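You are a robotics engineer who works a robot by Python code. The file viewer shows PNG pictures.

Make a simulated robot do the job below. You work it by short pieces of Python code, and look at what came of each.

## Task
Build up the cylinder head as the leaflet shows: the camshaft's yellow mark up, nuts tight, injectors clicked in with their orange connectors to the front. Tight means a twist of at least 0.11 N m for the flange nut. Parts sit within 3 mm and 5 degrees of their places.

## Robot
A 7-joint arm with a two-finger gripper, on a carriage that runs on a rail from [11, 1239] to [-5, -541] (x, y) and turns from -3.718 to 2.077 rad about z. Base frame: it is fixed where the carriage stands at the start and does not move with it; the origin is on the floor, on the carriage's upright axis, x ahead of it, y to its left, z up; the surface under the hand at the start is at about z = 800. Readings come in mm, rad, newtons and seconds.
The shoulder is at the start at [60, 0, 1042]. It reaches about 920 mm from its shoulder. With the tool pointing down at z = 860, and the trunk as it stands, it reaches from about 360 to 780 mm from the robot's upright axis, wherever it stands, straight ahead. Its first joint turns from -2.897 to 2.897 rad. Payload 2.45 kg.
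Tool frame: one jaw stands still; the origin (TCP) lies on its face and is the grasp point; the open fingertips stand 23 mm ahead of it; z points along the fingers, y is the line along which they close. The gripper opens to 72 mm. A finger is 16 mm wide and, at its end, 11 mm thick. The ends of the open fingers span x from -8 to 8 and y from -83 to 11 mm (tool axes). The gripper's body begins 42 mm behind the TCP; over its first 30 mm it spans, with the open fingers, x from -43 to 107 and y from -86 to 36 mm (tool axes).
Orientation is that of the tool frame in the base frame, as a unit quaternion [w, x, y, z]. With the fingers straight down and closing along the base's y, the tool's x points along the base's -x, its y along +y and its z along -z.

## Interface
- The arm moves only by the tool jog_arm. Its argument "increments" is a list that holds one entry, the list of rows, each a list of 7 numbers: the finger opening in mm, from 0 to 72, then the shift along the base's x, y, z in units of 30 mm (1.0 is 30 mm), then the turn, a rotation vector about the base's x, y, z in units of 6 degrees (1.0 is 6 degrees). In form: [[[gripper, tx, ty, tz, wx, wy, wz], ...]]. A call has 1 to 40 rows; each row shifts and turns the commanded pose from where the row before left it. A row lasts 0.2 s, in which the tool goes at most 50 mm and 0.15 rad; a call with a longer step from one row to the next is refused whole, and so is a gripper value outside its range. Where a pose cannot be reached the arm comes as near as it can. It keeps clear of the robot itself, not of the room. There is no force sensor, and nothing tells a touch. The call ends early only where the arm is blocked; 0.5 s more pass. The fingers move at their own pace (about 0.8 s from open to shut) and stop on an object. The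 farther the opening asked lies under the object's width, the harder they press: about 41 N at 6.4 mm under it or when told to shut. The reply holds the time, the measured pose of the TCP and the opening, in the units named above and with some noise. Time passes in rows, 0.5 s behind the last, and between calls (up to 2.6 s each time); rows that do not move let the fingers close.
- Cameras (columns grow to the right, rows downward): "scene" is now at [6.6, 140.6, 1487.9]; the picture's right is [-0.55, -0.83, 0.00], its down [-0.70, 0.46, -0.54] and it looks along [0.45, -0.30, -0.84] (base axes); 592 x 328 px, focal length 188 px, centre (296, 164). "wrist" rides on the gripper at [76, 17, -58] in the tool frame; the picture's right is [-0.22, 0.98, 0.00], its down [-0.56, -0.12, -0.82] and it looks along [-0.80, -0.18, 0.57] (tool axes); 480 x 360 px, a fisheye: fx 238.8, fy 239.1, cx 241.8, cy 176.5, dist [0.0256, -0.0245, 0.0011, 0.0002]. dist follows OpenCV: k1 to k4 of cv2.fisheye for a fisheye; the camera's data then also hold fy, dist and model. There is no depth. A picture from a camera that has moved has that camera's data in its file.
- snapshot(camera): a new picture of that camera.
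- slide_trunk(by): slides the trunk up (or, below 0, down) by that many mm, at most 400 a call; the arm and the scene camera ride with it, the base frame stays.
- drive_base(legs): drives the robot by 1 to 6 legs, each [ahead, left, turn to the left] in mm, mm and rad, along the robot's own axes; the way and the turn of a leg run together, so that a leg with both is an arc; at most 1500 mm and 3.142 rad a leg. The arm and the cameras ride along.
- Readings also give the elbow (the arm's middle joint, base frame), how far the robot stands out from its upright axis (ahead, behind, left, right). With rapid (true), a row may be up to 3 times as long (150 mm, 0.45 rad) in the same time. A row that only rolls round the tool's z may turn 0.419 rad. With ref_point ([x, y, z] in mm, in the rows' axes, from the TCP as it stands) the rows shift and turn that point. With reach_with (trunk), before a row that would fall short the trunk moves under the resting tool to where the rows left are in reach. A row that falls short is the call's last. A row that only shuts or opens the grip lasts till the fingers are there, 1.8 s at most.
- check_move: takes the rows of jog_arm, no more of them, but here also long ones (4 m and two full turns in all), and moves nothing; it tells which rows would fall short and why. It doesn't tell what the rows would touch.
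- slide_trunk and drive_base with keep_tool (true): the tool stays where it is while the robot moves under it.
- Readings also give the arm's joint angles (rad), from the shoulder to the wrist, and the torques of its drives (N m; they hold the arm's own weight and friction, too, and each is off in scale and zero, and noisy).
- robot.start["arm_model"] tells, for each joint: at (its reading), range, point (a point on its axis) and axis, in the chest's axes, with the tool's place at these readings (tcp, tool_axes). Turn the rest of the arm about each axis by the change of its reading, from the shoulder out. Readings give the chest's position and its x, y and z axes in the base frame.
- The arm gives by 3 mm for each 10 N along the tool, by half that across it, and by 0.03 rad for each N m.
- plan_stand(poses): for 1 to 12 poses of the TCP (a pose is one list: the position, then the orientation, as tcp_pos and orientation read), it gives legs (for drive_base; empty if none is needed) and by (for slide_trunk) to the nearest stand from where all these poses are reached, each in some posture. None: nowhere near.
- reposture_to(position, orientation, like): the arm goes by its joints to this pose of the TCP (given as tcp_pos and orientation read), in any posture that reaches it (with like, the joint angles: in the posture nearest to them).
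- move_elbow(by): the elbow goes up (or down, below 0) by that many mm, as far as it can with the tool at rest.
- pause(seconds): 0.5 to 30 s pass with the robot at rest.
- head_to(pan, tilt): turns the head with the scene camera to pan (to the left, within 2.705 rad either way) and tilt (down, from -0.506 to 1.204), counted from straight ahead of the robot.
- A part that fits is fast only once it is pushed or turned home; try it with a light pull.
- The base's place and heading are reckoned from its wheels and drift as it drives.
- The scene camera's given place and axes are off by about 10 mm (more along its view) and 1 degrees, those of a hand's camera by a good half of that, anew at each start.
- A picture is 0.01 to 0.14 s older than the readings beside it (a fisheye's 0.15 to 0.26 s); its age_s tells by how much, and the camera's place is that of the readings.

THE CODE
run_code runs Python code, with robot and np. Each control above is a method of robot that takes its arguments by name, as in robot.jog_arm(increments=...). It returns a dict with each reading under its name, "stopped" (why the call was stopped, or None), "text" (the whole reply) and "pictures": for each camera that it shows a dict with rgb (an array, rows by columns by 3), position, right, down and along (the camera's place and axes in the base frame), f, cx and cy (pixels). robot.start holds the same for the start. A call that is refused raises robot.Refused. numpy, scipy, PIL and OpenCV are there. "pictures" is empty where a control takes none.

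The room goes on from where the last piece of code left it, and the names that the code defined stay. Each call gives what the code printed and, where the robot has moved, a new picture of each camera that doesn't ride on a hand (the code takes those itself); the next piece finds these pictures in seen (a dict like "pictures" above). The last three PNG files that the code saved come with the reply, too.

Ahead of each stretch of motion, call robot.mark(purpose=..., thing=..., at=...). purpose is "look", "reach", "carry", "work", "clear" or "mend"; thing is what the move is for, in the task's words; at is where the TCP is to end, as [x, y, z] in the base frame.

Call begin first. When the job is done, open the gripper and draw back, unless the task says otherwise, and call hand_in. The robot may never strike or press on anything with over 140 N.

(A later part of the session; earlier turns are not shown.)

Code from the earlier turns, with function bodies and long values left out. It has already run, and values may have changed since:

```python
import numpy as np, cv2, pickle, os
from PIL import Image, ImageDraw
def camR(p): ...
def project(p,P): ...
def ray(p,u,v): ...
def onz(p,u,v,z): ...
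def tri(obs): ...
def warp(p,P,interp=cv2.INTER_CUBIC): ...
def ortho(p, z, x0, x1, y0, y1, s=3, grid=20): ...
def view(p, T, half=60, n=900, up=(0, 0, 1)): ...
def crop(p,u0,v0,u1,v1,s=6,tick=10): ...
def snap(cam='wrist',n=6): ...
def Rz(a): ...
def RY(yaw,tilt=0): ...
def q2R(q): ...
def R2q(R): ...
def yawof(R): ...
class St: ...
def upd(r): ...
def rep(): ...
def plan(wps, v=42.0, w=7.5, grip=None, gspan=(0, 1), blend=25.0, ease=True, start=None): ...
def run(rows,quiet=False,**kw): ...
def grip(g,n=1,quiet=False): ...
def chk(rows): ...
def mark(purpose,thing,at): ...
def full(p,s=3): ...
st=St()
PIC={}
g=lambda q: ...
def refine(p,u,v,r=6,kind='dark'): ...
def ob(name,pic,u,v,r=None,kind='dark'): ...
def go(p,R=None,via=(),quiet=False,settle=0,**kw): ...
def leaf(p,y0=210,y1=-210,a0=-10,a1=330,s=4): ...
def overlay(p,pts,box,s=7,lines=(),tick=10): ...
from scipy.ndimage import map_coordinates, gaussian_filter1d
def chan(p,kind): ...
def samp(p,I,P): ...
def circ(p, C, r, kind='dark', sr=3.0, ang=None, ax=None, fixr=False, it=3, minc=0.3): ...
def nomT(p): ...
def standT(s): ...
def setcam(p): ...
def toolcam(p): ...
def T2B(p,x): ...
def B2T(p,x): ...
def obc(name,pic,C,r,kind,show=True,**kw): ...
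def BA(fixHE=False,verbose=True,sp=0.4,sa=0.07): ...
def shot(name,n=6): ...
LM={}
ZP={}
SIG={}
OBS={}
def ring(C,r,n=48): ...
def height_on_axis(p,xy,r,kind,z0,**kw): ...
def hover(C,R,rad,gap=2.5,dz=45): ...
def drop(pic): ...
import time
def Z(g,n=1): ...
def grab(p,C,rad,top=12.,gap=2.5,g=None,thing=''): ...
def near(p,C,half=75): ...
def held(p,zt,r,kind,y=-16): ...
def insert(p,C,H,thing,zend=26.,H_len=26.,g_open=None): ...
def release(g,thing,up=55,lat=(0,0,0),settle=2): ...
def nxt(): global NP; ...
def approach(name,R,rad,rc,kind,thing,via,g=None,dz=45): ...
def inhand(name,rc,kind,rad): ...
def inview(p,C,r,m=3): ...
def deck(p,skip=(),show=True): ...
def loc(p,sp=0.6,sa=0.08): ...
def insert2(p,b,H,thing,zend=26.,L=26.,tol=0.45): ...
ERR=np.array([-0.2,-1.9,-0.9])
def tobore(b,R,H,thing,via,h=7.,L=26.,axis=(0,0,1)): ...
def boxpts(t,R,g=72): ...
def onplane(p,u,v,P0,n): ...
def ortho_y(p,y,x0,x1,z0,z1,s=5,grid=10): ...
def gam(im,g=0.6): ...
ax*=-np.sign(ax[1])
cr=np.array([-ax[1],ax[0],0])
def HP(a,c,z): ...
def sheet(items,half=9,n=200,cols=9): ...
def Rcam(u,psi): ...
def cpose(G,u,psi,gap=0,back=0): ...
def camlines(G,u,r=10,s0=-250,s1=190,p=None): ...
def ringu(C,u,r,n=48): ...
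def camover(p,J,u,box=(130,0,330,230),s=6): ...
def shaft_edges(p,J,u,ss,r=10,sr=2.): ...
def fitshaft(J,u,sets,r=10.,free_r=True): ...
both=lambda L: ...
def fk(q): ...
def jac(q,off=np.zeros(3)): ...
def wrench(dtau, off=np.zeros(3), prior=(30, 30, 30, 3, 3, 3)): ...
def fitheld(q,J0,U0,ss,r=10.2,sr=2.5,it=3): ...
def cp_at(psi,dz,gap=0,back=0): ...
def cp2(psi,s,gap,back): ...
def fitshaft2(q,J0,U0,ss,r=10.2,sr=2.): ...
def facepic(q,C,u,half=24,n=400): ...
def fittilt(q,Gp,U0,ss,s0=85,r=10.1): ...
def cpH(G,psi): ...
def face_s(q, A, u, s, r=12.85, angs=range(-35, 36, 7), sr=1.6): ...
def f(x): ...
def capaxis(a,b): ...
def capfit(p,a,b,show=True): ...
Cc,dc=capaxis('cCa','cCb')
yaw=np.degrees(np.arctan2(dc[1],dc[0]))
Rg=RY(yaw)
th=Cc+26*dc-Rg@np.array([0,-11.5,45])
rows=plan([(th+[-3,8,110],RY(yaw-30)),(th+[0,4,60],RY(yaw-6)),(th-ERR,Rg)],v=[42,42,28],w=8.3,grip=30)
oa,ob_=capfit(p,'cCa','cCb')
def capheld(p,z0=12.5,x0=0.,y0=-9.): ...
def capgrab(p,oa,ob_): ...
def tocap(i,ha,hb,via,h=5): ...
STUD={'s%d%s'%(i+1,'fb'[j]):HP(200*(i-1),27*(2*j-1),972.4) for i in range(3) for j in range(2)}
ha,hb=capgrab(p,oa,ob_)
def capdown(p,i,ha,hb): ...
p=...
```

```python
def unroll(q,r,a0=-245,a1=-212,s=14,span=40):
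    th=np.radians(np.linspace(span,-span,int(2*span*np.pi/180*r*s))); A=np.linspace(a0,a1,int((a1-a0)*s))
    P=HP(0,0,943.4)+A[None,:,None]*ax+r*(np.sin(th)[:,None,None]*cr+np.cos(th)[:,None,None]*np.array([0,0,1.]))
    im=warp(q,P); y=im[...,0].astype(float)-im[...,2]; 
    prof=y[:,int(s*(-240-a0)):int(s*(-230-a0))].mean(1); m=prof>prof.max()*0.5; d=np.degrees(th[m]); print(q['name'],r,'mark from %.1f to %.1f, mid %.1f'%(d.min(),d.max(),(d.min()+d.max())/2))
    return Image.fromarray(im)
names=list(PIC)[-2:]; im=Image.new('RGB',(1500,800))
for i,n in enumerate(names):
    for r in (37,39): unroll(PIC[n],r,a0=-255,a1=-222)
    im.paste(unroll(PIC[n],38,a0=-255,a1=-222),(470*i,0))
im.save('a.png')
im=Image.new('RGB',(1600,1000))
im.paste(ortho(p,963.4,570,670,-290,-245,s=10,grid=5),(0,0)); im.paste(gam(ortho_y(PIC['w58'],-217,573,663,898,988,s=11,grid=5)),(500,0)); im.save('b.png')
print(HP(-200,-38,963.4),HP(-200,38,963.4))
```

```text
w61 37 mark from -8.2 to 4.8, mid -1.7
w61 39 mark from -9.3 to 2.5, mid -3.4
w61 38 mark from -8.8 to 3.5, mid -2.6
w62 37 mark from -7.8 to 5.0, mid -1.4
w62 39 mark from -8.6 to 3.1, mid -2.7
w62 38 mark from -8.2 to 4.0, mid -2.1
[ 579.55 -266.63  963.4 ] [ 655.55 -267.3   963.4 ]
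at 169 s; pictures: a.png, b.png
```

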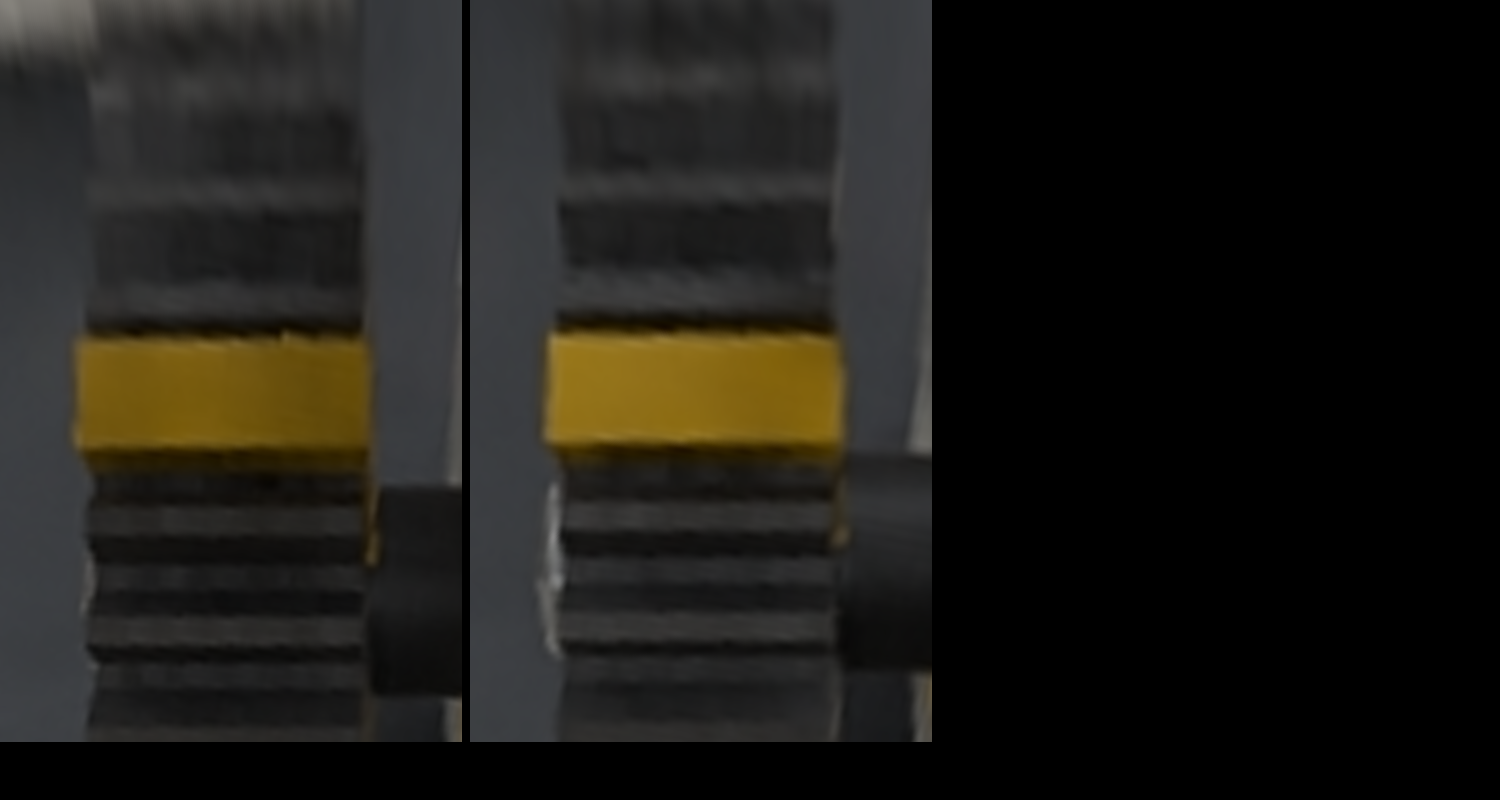

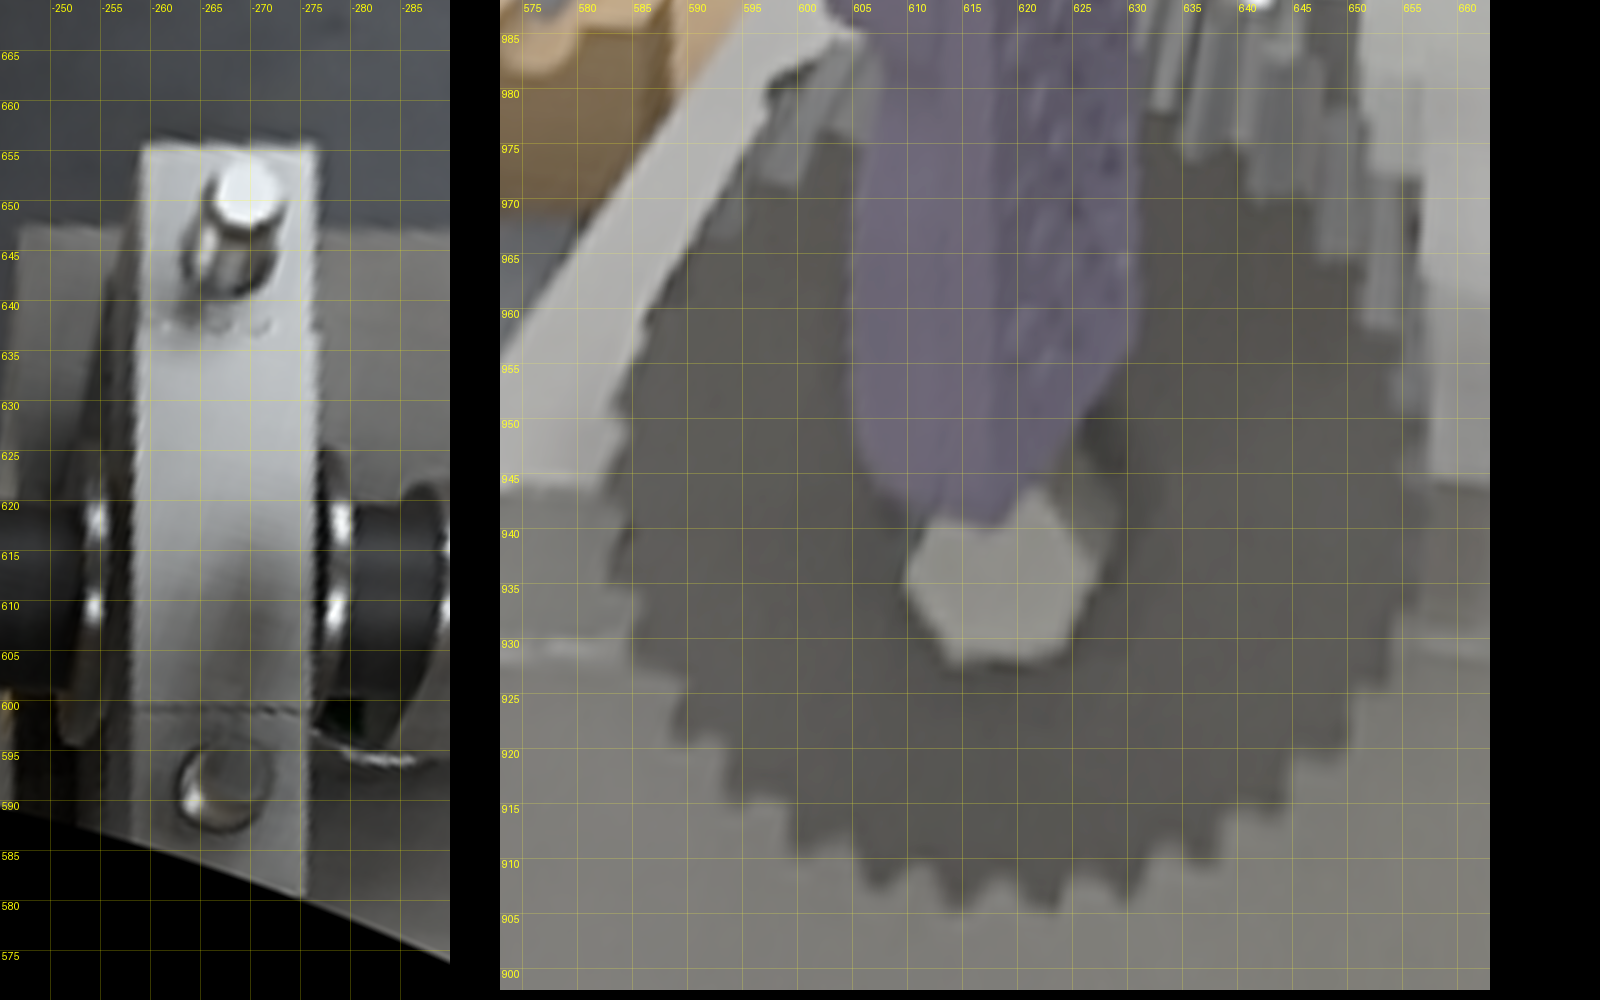

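```python
def capapproach(a,b,via):
    Cc,dc=capaxis(a,b); yaw=np.degrees(np.arctan2(dc[1],dc[0])); Rg=RY(yaw); th=Cc+26*dc-Rg@np.array([0,-11.5,45])
    rows=plan([(np.array(v,float),RY(yaw*f)) for v,f in via]+[(th+[0,0,35],Rg),(th-ERR,Rg)],v=[42]*(len(via)+1)+[25],grip=30); chk(rows)
    mark('reach','bearing cap',th); run(rows+Z(30,2))
    p=shot(nxt()); full(p,2).save('b.png'); oa,ob_=capfit(p,a,b)
    ok=oa and ob_ and oa[2]<0.2 and ob_[2]<0.2 and abs(np.linalg.norm(oa[0]-ob_[0])-54)<1.5
    return (p,oa,ob_) if ok else None
r=capapproach('cAa','cAb',[([600,-180,1030],0.25),([535,-80,960],0.8)])
if r:
    ha,hb=capgrab(*r)
    if 16<st.w<19.5:
        p=tocap(2,ha,hb,[(st.cp+[0,0,50],None),([545,-150,1000],RY(-28)),([600,-300,1045],RY(-14)),([635,-420,1042],RY(-3))])
```

```text
every row is in reach
t 171.7 pos [516.8 -63.7 869.2] err [-0.75 -2.05 -0.91] yaw -37.8 rerr [ 0.18  0.18 -0.15] w 30.2 
  q [-0.29  0.79  0.25  1.81 -0.48  0.67  1.22] tau [  0.2  -24.08   1.91  -5.31  -0.12   0.23  -0.04] stop None
(array([468.36, -40.58, 824.22]), 4.62974922358004, 0.050903353593774625, 1.0) (array([510.8 , -73.47, 824.2 ]), 4.554148852453551, 0.05391755223014938, 1.0) [468.34 -40.25 824.22] [511.14 -73.28 824.2 ]
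a,b [ 52.55 -12.81  45.62] [ -1.33 -12.79  45.41] yaw off 0.014962476381368866
t 173.7 pos [515.8 -64.9 835.4] err [-0.41 -1.21 -1.8 ] yaw -37.8 rerr [ 0.25  0.03 -0.16] w 17.4 
  q [-0.3   0.85  0.22  1.82 -0.48  0.59  1.25] tau [ -0.14 -24.85   1.84  -5.12  -0.09   0.2    0.  ] stop None
cap holes in tool [53.7  -9.34 11.42] [-0.29 -8.68 11.42] (4.652216085616807, 0.049592214631048126, 1.0) (4.586533000120609, 0.09428940736817015, 1.0)
every row is in reach
t 177.6 pos [ 642.  -456.6 1009. ] err [-0.87  0.02 -0.72] yaw -1.4 rerr [ 0.12  0.11 -0.17] w 17.4 
  q [ 0.49  0.78  0.39  1.32 -0.66  1.3  -0.41] tau [ -0.25 -26.83   2.85  -8.24  -0.2    0.11  -0.01] stop None
deck marks ['i4']
loc [ 0.56 -0.12  0.12 -0.01 -0.01  0.03] {'i4': 0.1}
[ 0.24  1.4  24.99] [ 0.24  1.31 24.88]
at 178 s; pictures: scene, b.png, a.png
```

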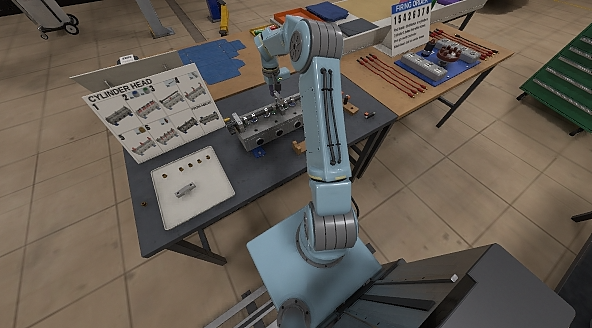

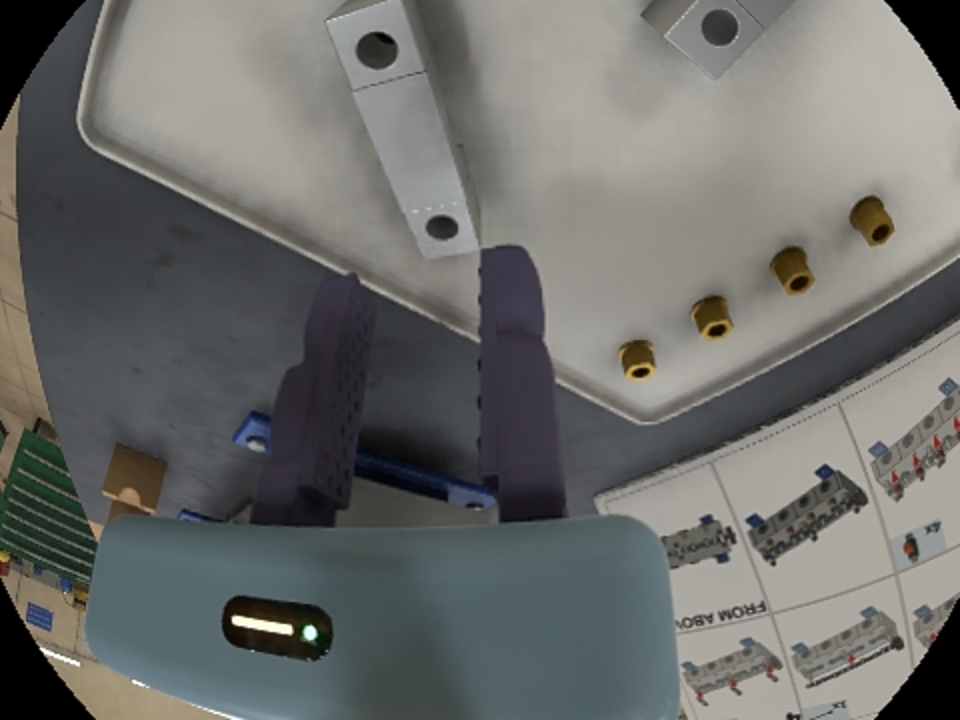

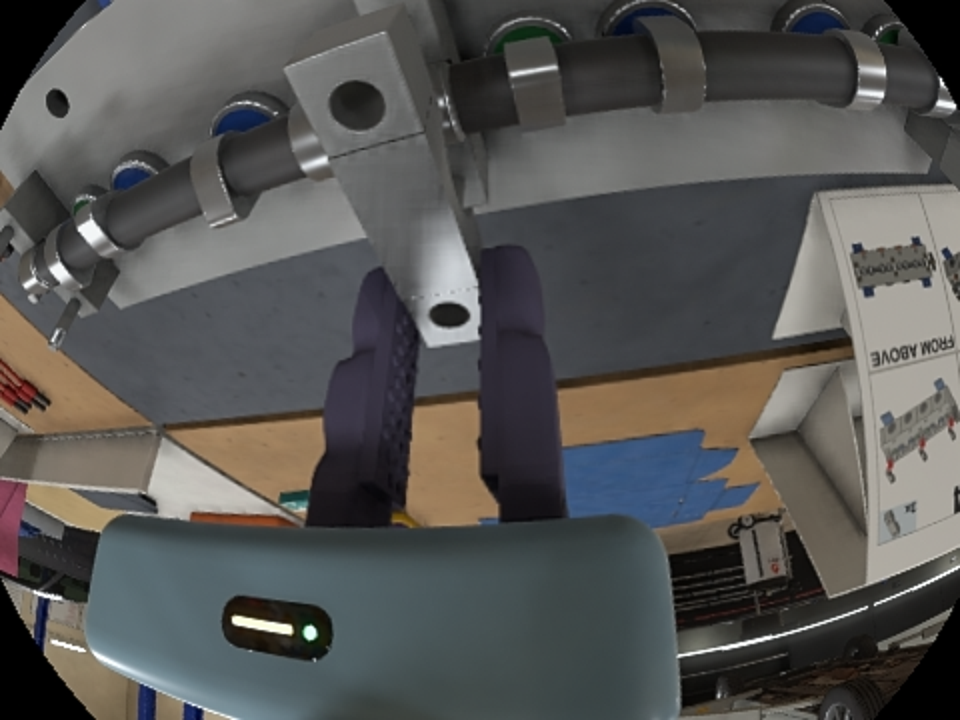

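```python
ha,hb=capheld(p,z0=11.4)
if capdown(p,2,ha,hb):
    release(26,'bearing cap',up=55); p=shot(nxt()); full(p,2).save('c.png'); deck(p); loc(p)
    r=capapproach('cBb','cBa',[([600,-330,1035],0.15),([545,-130,1000],0.55)])
    if r:
        ha,hb=capgrab(*r)
        if 16<st.w<19.5:
            p=tocap(3,ha,hb,[(st.cp+[0,0,50],None),([535,-130,1000],RY(-62)),([570,-300,1045],RY(-42)),([630,-600,1042],RY(-5))])
```

```text
cap holes in tool [53.71 -9.24 11.31] [-0.28 -8.69 11.31] (4.609260142077824, 0.04724700211960631, 1.0) (4.6541916621710975, 0.10272760876136777, 1.0)
give [-0.72 -0.56  0.21] [-2.29  0.05 -0.8   0.01 -0.6  -0.04]
give [-0.82 -0.26 -0.09] [-0.08  0.04 -1.63 -0.07 -0.04 -0.01]
t 181.5 pos [ 642.2 -457.1 1027.2] err [-0.47 -0.29 -2.47] yaw -1.3 rerr [ 0.23  0.23 -0.05] w 26.3 
  q [ 0.49  0.76  0.4   1.29 -0.68  1.36 -0.43] tau [ -0.61 -25.17   2.63  -8.31  -0.28   0.14  -0.04] stop None
deck marks ['i4']
loc [-0.12 -0.22  0.23 -0.02  0.01  0.  ] {'i4': 0.1}
every row is in reach
t 185.1 pos [531.8  21.3 869.6] err [ 0.22  0.06 -0.5 ] yaw -81.2 rerr [ 0.42 -0.21 -0.31] w 29.8 
  q [-0.52  0.86  0.11  1.59 -0.33  0.79  1.89] tau [ -0.08 -25.88   1.34  -6.48  -0.07   0.26  -0.04] stop None
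(array([512.21,  70.81, 824.2 ]), 4.728752229899733, 0.04658279943905708, 1.0) (array([521.05,  17.8 , 824.2 ]), 4.5592151239487215, 0.062420317723081986, 1.0) [511.65  69.99 824.2 ] [520.2   16.41 824.2 ]
a,b [ 51.58 -12.53  46.25] [ -2.31 -11.9   45.93] yaw off 0.6696955822903937
t 187.1 pos [531.1  19.4 834.9] err [ 0.78 -0.52 -1.76] yaw -80.6 rerr [ 0.26 -0.22 -0.34] w 17.4 
  q [-0.52  0.92  0.1   1.6  -0.31  0.72  1.9 ] tau [ -0.19 -26.56   1.23  -6.14  -0.04   0.19   0.01] stop None
cap holes in tool [53.94 -8.24 11.3 ] [-0.06 -8.68 11.3 ] (4.72252516222805, 0.048419155730980545, 1.0) (4.616268230888555, 0.05472883185398292, 1.0)
every row is in reach
t 192.4 pos [ 640.6 -656.7 1008.9] err [-0.56 -0.09 -0.7 ] yaw -0.3 rerr [ 0.23  0.46 -0.31] w 17.4 
  q [ 0.66  1.03  0.29  0.78 -0.74  1.64 -0.94] tau [ -0.28 -30.98   1.84  -8.68  -0.26   0.01  -0.02] stop None
deck marks []
no marks
[ 0.    2.45 25.21] [-0.    2.11 24.92]
at 192 s; pictures: scene, c.png, b.png, a.png
```

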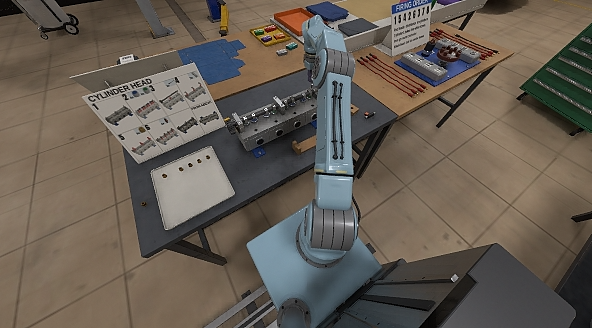

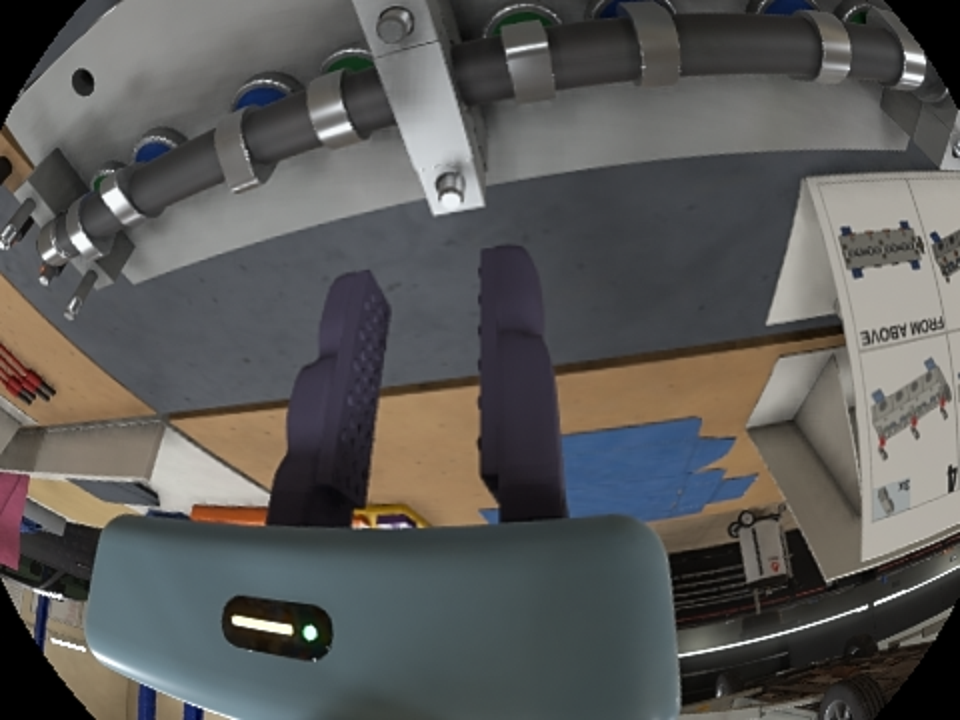

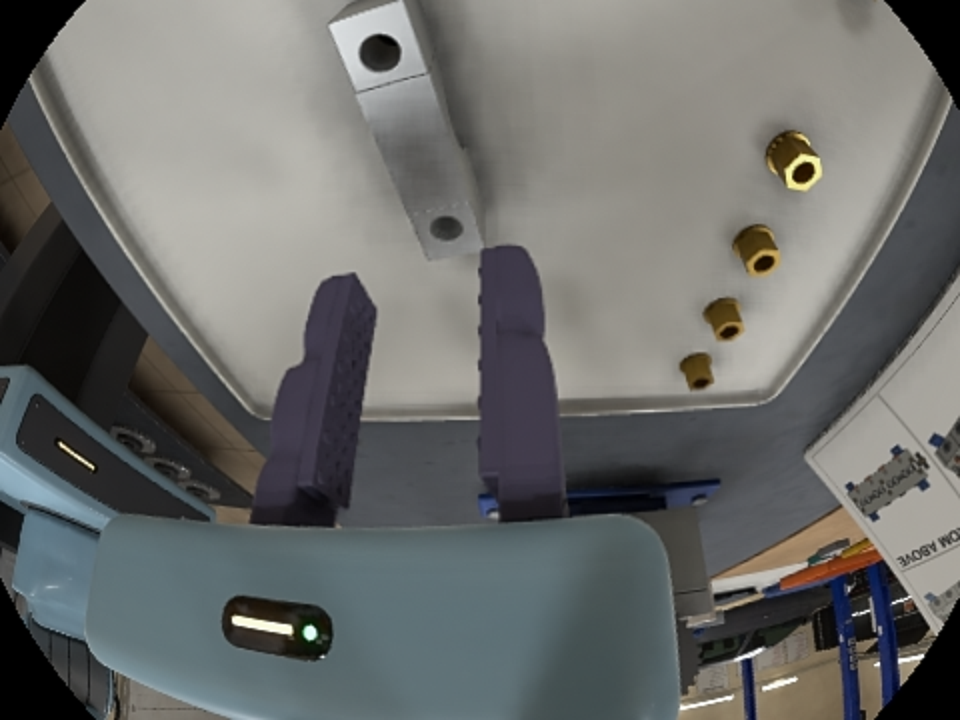

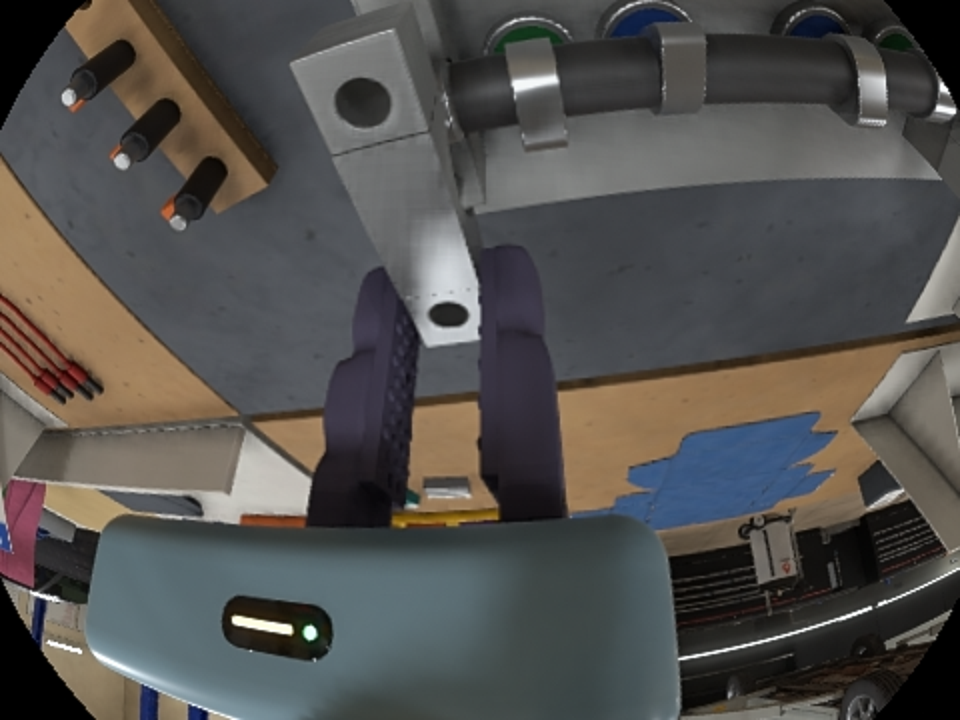

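```python
ha,hb=capheld(p,z0=11.4); st.cp=st.cp
if capdown(p,3,ha-[0,0.3,0],hb-[0,0.3,0]):
    release(26,'bearing cap',up=55); p=shot(nxt()); full(p,2).save('c.png'); deck(p); loc(p)
print(list(PIC)[-12:])
```

```text
cap holes in tool [53.93 -8.15 11.26] [-0.07 -8.77 11.26] (4.5959820732549845, 0.04639446134574765, 1.0) (4.624826428477872, 0.058246313378350845, 1.0)
give [-0.26  0.23 -0.25] [-2.98  1.91 -0.87 -0.36 -0.83 -0.06]
give [ 0.64 -0.87  1.15] [ 2.07  0.53 -1.02 -0.21 -0.36 -0.03]
t 196.2 pos [ 642.6 -657.4 1029.7] err [ 1.45 -0.01  0.2 ] yaw -0.1 rerr [ 0.    0.23 -0.08] w 25.9 
  q [ 0.66  1.02  0.31  0.73 -0.79  1.71 -0.97] tau [ -0.05 -29.71   1.89  -8.47  -0.2   -0.06  -0.02] stop None
deck marks []
no marks
['w59', 'w60', 'w61', 'w62', 'w63', 'w64', 'w65', 'w66', 'w67', 'w68', 'w69', 'w70']
at 196 s; pictures: scene, c.png
```

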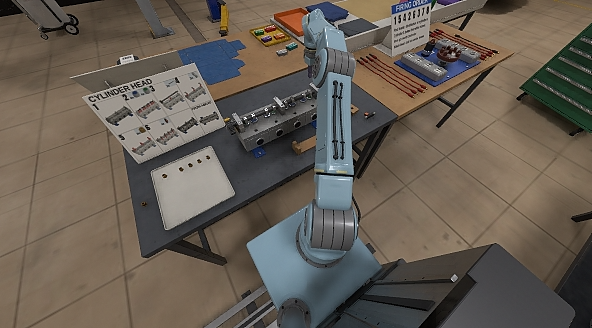

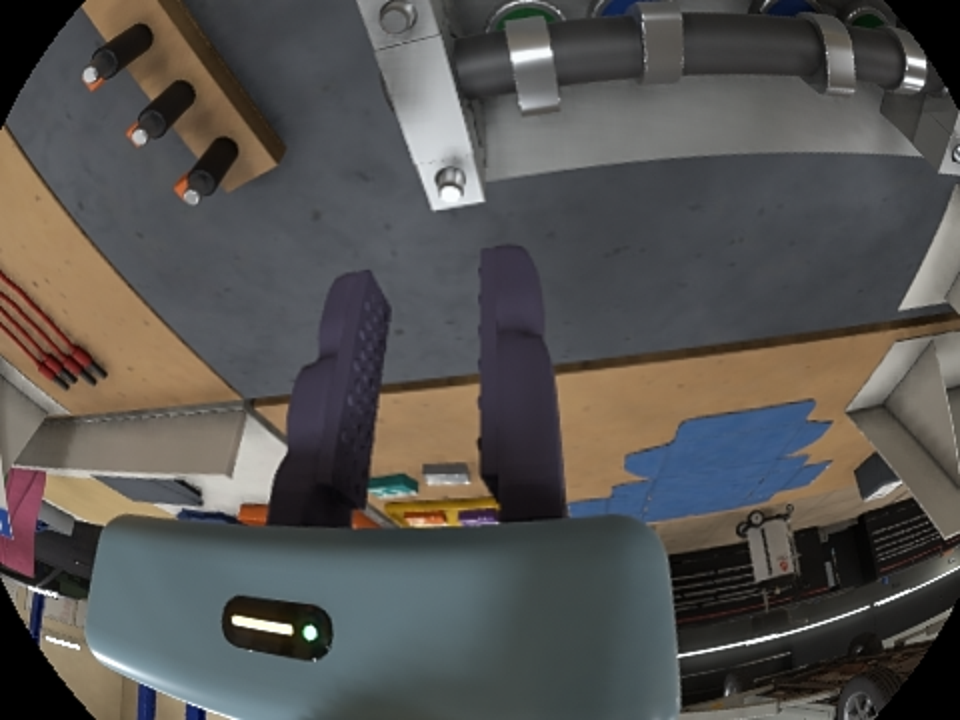

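```python
print(LM['N1'],LM['N2'])
NG={'N1':[629.5,-87.5,818],'N2':[629.5,-47,818],'N3':[629.5,-7,818],'N4':[630,33,818],'N5':[634,98,818],'N6':[551,193,814]}
items=[]
for n,C in NG.items():
    C=np.array(C,float); L=sorted([(np.linalg.norm(PIC[q]['position']-C)/max(0.3,(PIC[q]['position'][2]-C[2])/np.linalg.norm(PIC[q]['position']-C)),q) for q in PIC if inview(PIC[q],C,9) and q not in('w8','w21')])[:9]
    items+=[(n,q,C) for _,q in L]
sheet(items,half=15,n=200,cols=9).save('a.png')
```

```text
[629.27 -87.43 817.31] [629.64 -46.16 817.56]
at 196 s; pictures: a.png
```

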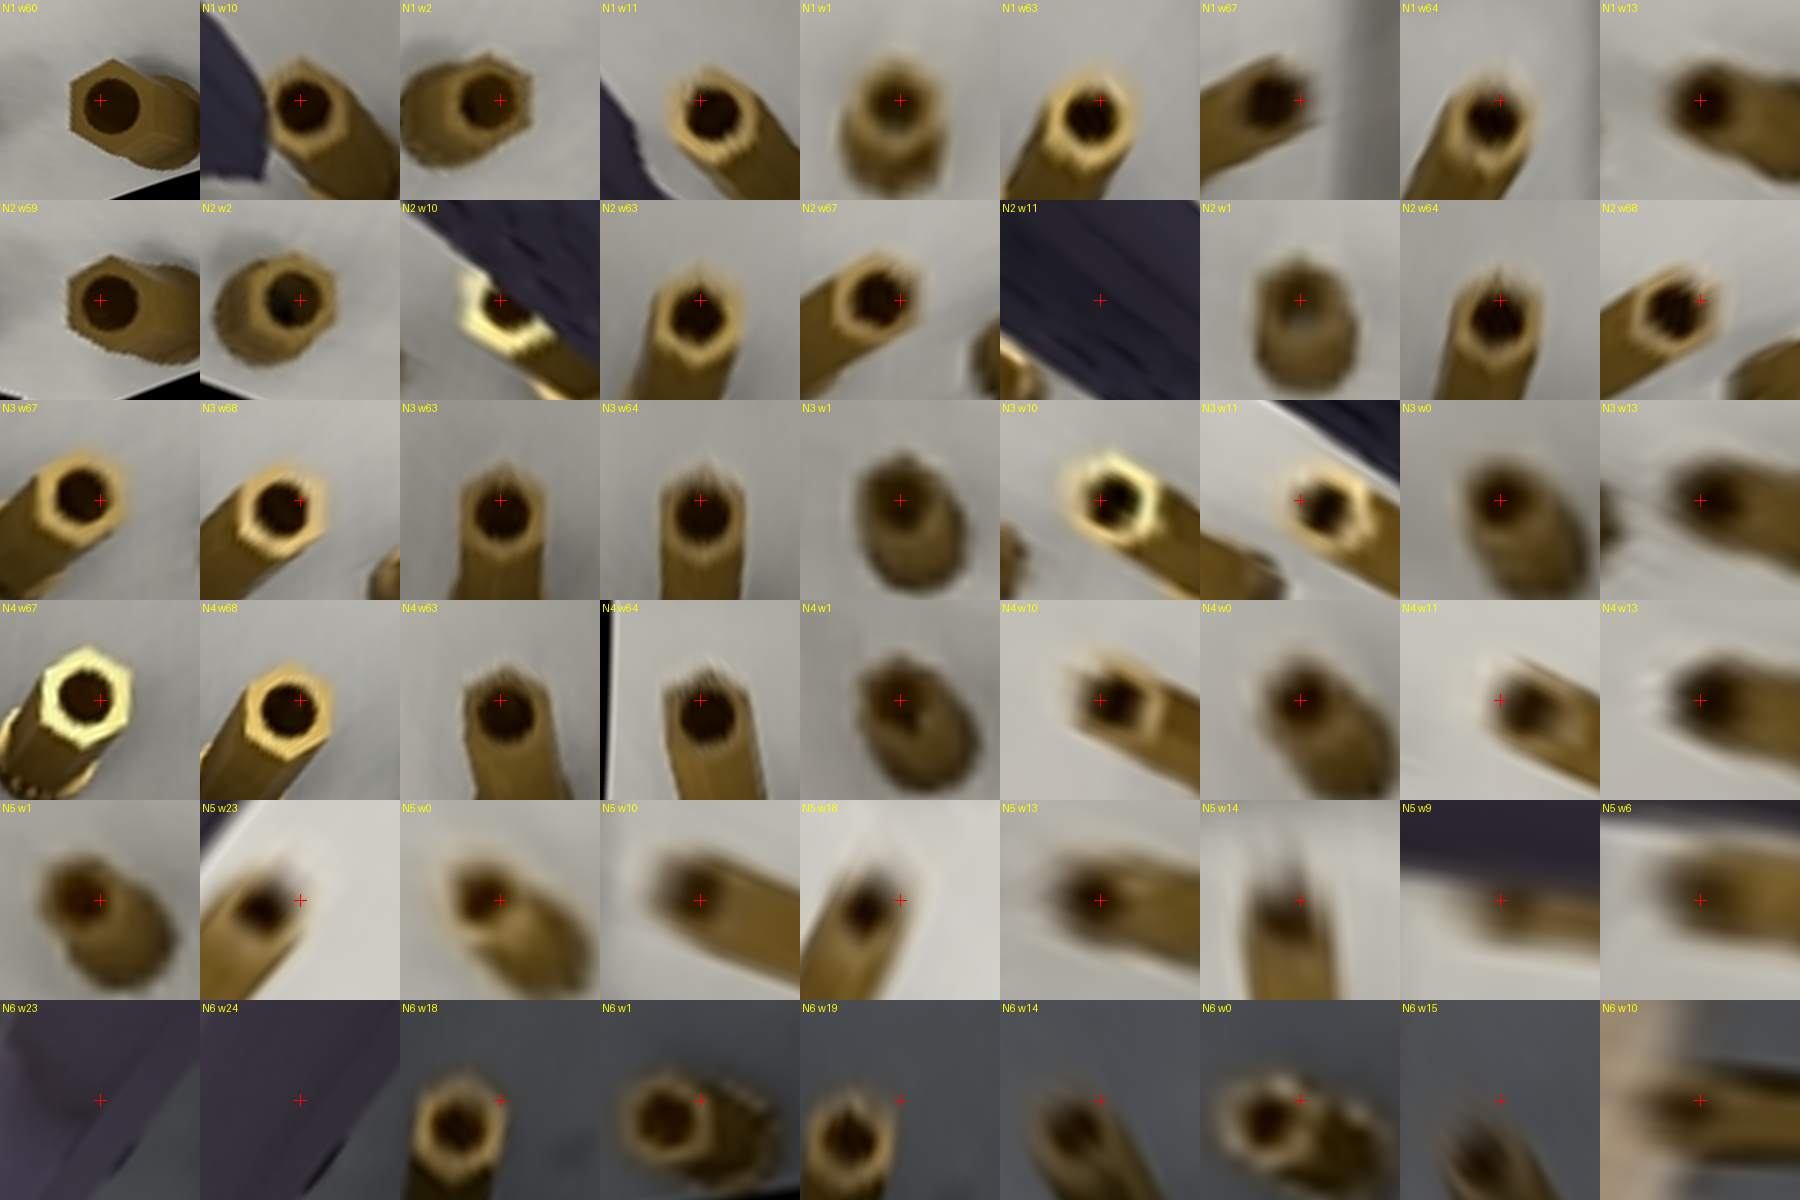

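```python
for n in ['N1','N2']: OBS[n]={}
use={'N1':'w60 w10 w2 w63 w64','N2':'w59 w2 w63 w67 w68 w64','N3':'w67 w68 w63 w64','N4':'w67 w68 w63 w64','N5':'w1 w23 w18 w0','N6':'w18 w19 w1 w0'}
NG={'N1':[628.5,-88,817],'N2':[629,-47,817],'N3':[629.5,-6,817],'N4':[630,34,817],'N5':[634,102,817],'N6':[549,199,813]}
for n,qs in use.items():
    LM[n]=np.array(NG[n],float)
    for q in qs.split(): obc(n,q,LM[n],4.1,'dark',sr=2.2,show=False)
    SIG[n]=0.4
    if n!='N6': ZP[n]='ntop'
for q,a,b in [('w59','cCa','cCb'),('w63','cAa','cAb'),('w67','cBb','cBa')]:
    obc(a,q,LM[a],4.6,'dark',show=False); obc(b,q,LM[b],4.6,'dark',show=False)
t0=time.time(); BA(verbose=list(NG)+['b1','b8','i1','i4']); print(time.time()-t0)
```

```text
HE [ 4.62  1.4  -2.55 -0.14  0.28 -0.2 ] sd [0.14 0.13 0.94 0.03 0.04 0.03] cost 194.21582648152085 n 342
stand 0 [ 0.06  0.51 -0.05 -0.01 -0.01 -0.03]
  N1 [629.42 -87.51 816.79] [0.2 0.3 0.5 0.3 0.1]
  N2 [629.85 -46.58 816.8 ] [0.5 0.1 0.7 0.2 0.2 0.6]
  i1 [ 561.3  -316.47  915.53] [0.3 0.1 0.1 0.1 0.2 0.2 0.1 0.2]
  b1 [ 617.47 -298.07  915.55] [0.  0.2 0.1]
  b8 [ 614.35 -635.78  915.55] [0.2 0.1 0.  0.1 0.  0.1 0.  0.  0.1 0.3 0.3]
  i4 [ 558.69 -616.23  915.54] [0.  0.1 0.1 0.1 0.2 0.1 0.  0.2 0.1 0.1 0.1 0.1 0.2 0.1]
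  N3 [630.44  -6.9  816.75] [0.3 0.2 0.6 0.1]
  N4 [630.79  33.24 816.8 ] [0.2 0.3 0.6 0.2]
  N5 [635.3  101.13 816.8 ] [0.5 0.3 0.1 0.2]
  N6 [548.78 199.07 812.68] [0.3 0.3 0.1 0.1]
34.292548179626465
at 196 s; pictures: none, as the robot has not moved
```

```python
B=np.array([LM['b%d'%i] for i in range(1,9)]); mid=B.mean(0); ax=np.linalg.svd(B-mid)[2][0]; ax[2]=0; ax/=np.linalg.norm(ax); ax*=-np.sign(ax[1]); cr=np.array([-ax[1],ax[0],0]); DZ=mid[2]; print(mid,ax.tolist())
STUD={'s%d%s'%(i+1,'fb'[j]):HP(200*(i-1),27*(2*j-1),DZ+57) for i in range(3) for j in range(2)}
def hexang(p,C,af=13.,half=100,kind='gold'):
    # angle (deg, mod 60) of a corner of the hexagon, from the edges on the far side
    I=chan(p,kind); d=C-p['position']; a0=np.arctan2(d[1],d[0]); A=a0+np.radians(np.arange(-half,half+1,4.)); t=np.linspace(5.4,9,46)
    D=np.stack([np.cos(A),np.sin(A),0*A],1); val,uv=samp(p,I,C+D[:,None,:]*t[None,:,None]); gr=-gaussian_filter1d(val,2,axis=1,order=1); rr=t[gr[:,1:-1].argmax(1)+1]
    best=None
    for th in np.arange(-30,30,0.5):
        m=af/2/np.cos((A-np.radians(th))%(np.pi/3)-np.pi/6); X=np.stack([m,np.cos(A),np.sin(A)],1); w=np.ones(len(A))
        for _ in range(3):
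            co=np.linalg.lstsq(X*w[:,None],rr*w,rcond=None)[0]; e=rr-X@co; w=1/np.sqrt(1+(e/0.15)**2)
        c=np.log1p((e/0.15)**2).mean()
        if best is None or c<best[0]: best=(c,th,co)
    return best
def nutapproach(n,yaw,via):
    Rg=RY(yaw); th=LM[n]-Rg@np.array([0,-8.5,40]); rows=plan(via+[(th+[0,0,35],Rg),(th-ERR,Rg)],v=[42]*(len(via)+1)+[25],w=8.3,grip=22); chk(rows)
    mark('reach','flange nut',th); run(rows+Z(22,2))
    p=shot(nxt()); o=circ(p,LM[n],4.2,'dark',sr=2.4); print(o,LM[n])
    crop(p,170,60,290,180,s=6,tick=0).save('b.png')
    if o is None or o[2]>0.2 or abs(o[1]-4.2)>0.5: print('NOT AS EXPECTED'); full(p,2).save('a.png'); return None
    h=hexang(p,o[0],half=75); print('hex',h,'tool',B2T(p,o[0])); return p,o[0],h[1]
r=nutapproach('N1',0,[([632,-400,1040],RY(0)),([625,-190,1035],RY(0))])
```

```text
[ 615.87 -466.97  915.56] [-0.009138108154407435, -0.9999582466180067, 0.0]
every row is in reach
t 200.5 pos [630.  -76.8 855.2] err [ 0.38  0.31 -2.49] yaw -0.1 rerr [ 0.    0.23 -0.11] w 22.1 
  q [-0.15  1.    0.36  1.39 -0.67  0.97  0.39] tau [ -0.08 -28.14   3.06  -6.43  -0.17   0.16  -0.01] stop None
(array([628.93, -85.95, 816.79]), 4.2314185240169495, 0.09403440215124226, 1.0) [629.42 -87.51 816.79]
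hex (np.float64(0.24981573842652063), np.float64(-3.0), array([ 0.99,  0.04, -0.24])) tool [ 1.7  -9.36 39.02]
at 201 s; pictures: scene, b.png
```

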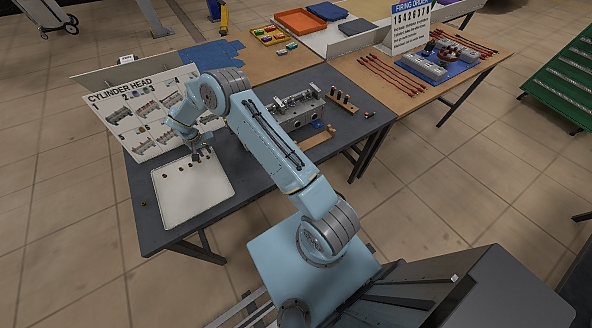

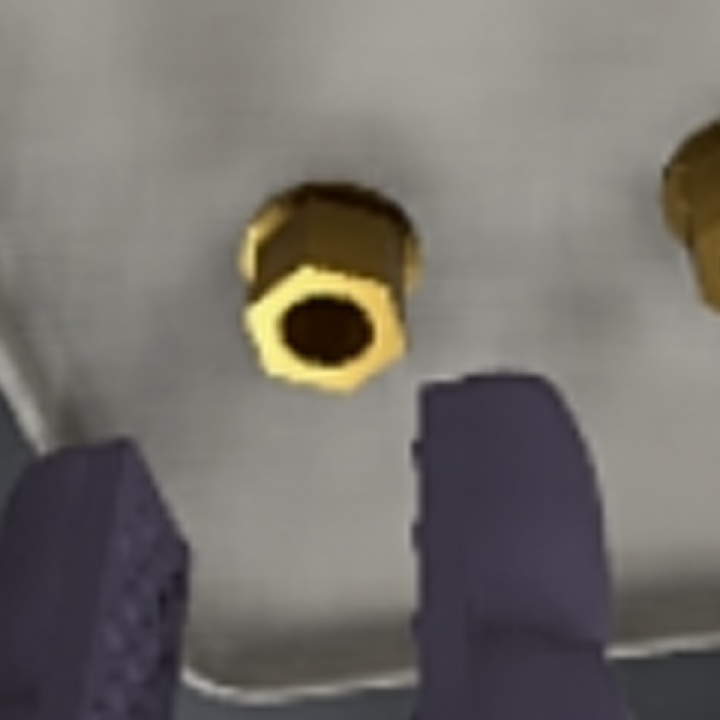

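```python
def nutgrab(p,C,ang):
    c=B2T(p,C); yaw=yawof(p['T'][1]); dy=(ang-yaw+30)%60-30; dy=0.6*dy if abs(dy)<5 else dy; Rn=Rz(dy)@st.cR
    t=st.cp+p['T'][1]@c-Rz(dy)@p['T'][1]@np.array([0,-7.6,15.3]); sy=Rn@np.array([0,1.,0])
    mark('reach','flange nut',t)
    run(plan([(t+[0,0,12]+sy,Rn),(t+[0,0,4]+sy,Rn),(t,Rn)],v=[14,9,4])+Z(st.g)+Z(0,2))
    q=shot(nxt()); zt=B2T(q,C)[2]; tc=toolcam(q); o=circ(tc,[0,-6.3,zt],4.2,'dark',sr=2.2); print('held',o,B2T(q,C),q['T'][0][2]); return q,o[0]
q,H=nutgrab(*r)
def hexl(C,z,af=13): a=np.radians(np.arange(7)*60); return np.array([C[0],C[1],z])+af/2/np.cos(np.pi/6)*np.stack([np.cos(a),np.sin(a),0*a],1)
overlay(toolcam(q),[],(190,100,270,180),s=12,lines=[ring(H,4.2),hexl(H,H[2]),ring(H+[0,0,13],8.5),ring(H+[0,0,11],8.5)],tick=0).save('a.png')
```

```text
t 202.4 pos [626.8 -78.6 833.5] err [-1.24  0.28 -0.48] yaw -1.6 rerr [0.01 0.34 0.11] w 12.0 
  q [-0.16  1.03  0.35  1.4  -0.66  0.92  0.43] tau [ -0.17 -27.95   2.97  -6.49  -0.15   0.17   0.  ] stop None
held (array([-1.56, -6.42, 16.45]), 4.2791007674958115, 0.09880229591568046, 0.8472222222222222) [-1.15 -7.12 16.45] 833.2401624194727
at 202 s; pictures: scene, a.png
```

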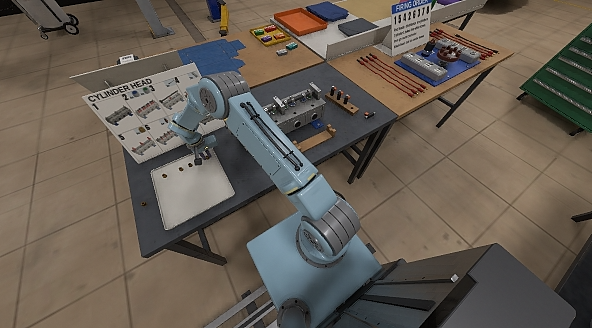

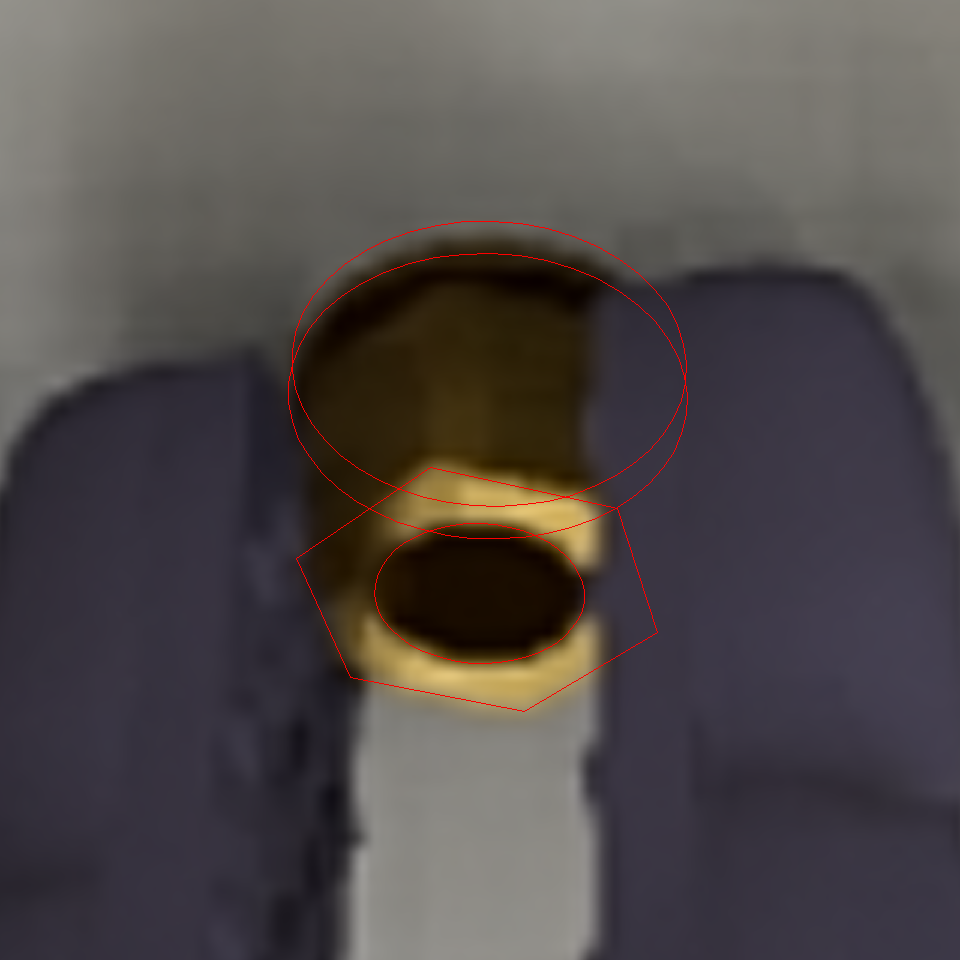

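```python
NH=12.
def tostud(s,H,yaw0,yaw1,via,h=12.):
    Rg=RY(yaw1); t=STUD[s]+[0,0,h+NH]-Rg@H; pts=[st.cp+[0,0,40]]+[np.array(v,float) for v in via]+[t+[0,0,22]-ERR]
    L=np.cumsum([0]+[np.linalg.norm(pts[i+1]-pts[i]) for i in range(len(pts)-1)]); L/=L[-1]
    rows=plan([(P,RY(yaw0+(yaw1-yaw0)*f)) for P,f in zip(pts,L)]+[(t-ERR,Rg)],v=[30]+[42]*(len(pts)-1)+[14],w=8.4); 
    r=robot.check_move(increments=[rows]); print(len(rows),r['text'])
    if 'every row' not in r['text']: return None
    mark('carry','flange nut',t); run(rows+Z(st.g,3))
    p=shot(nxt()); full(p,2).save('a.png'); deck(p); loc(p); print('stud in tool',B2T(p,STUD[s]),'nut',H); return p
p=tostud('s2f',H,-1.6,150,[[615,-130,985],[595,-215,1030],[590,-350,1035]])
if p is not None:
    overlay(p,[],(170,70,280,180),s=9,lines=[ring(STUD['s2f'],3),ring(STUD['s2f']-[0,0,1],4),ring(STUD['s2f']-[0,0,9],4.6)],tick=0).save('b.png')
```

```text
23 every row is in reach
t 207.7 pos [ 587.8 -472.5 1012.8] err [ 0.58 -1.34 -1.11] yaw 149.6 rerr [-0.17 -0.19 -0.38] w 12.0 
  q [ 0.85  0.81  0.9   1.54 -1.05  1.32 -2.79] tau [ -0.11 -23.42   6.02  -6.85  -0.01   0.07   0.02] stop None
deck marks ['i3']
loc [ 0.64  0.06 -0.36  0.01 -0.02  0.01] {'i3': 0.1}
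stud in tool [-1.96 -5.19 40.07] nut [-1.56 -6.42 16.45]
at 208 s; pictures: scene, a.png, b.png
```

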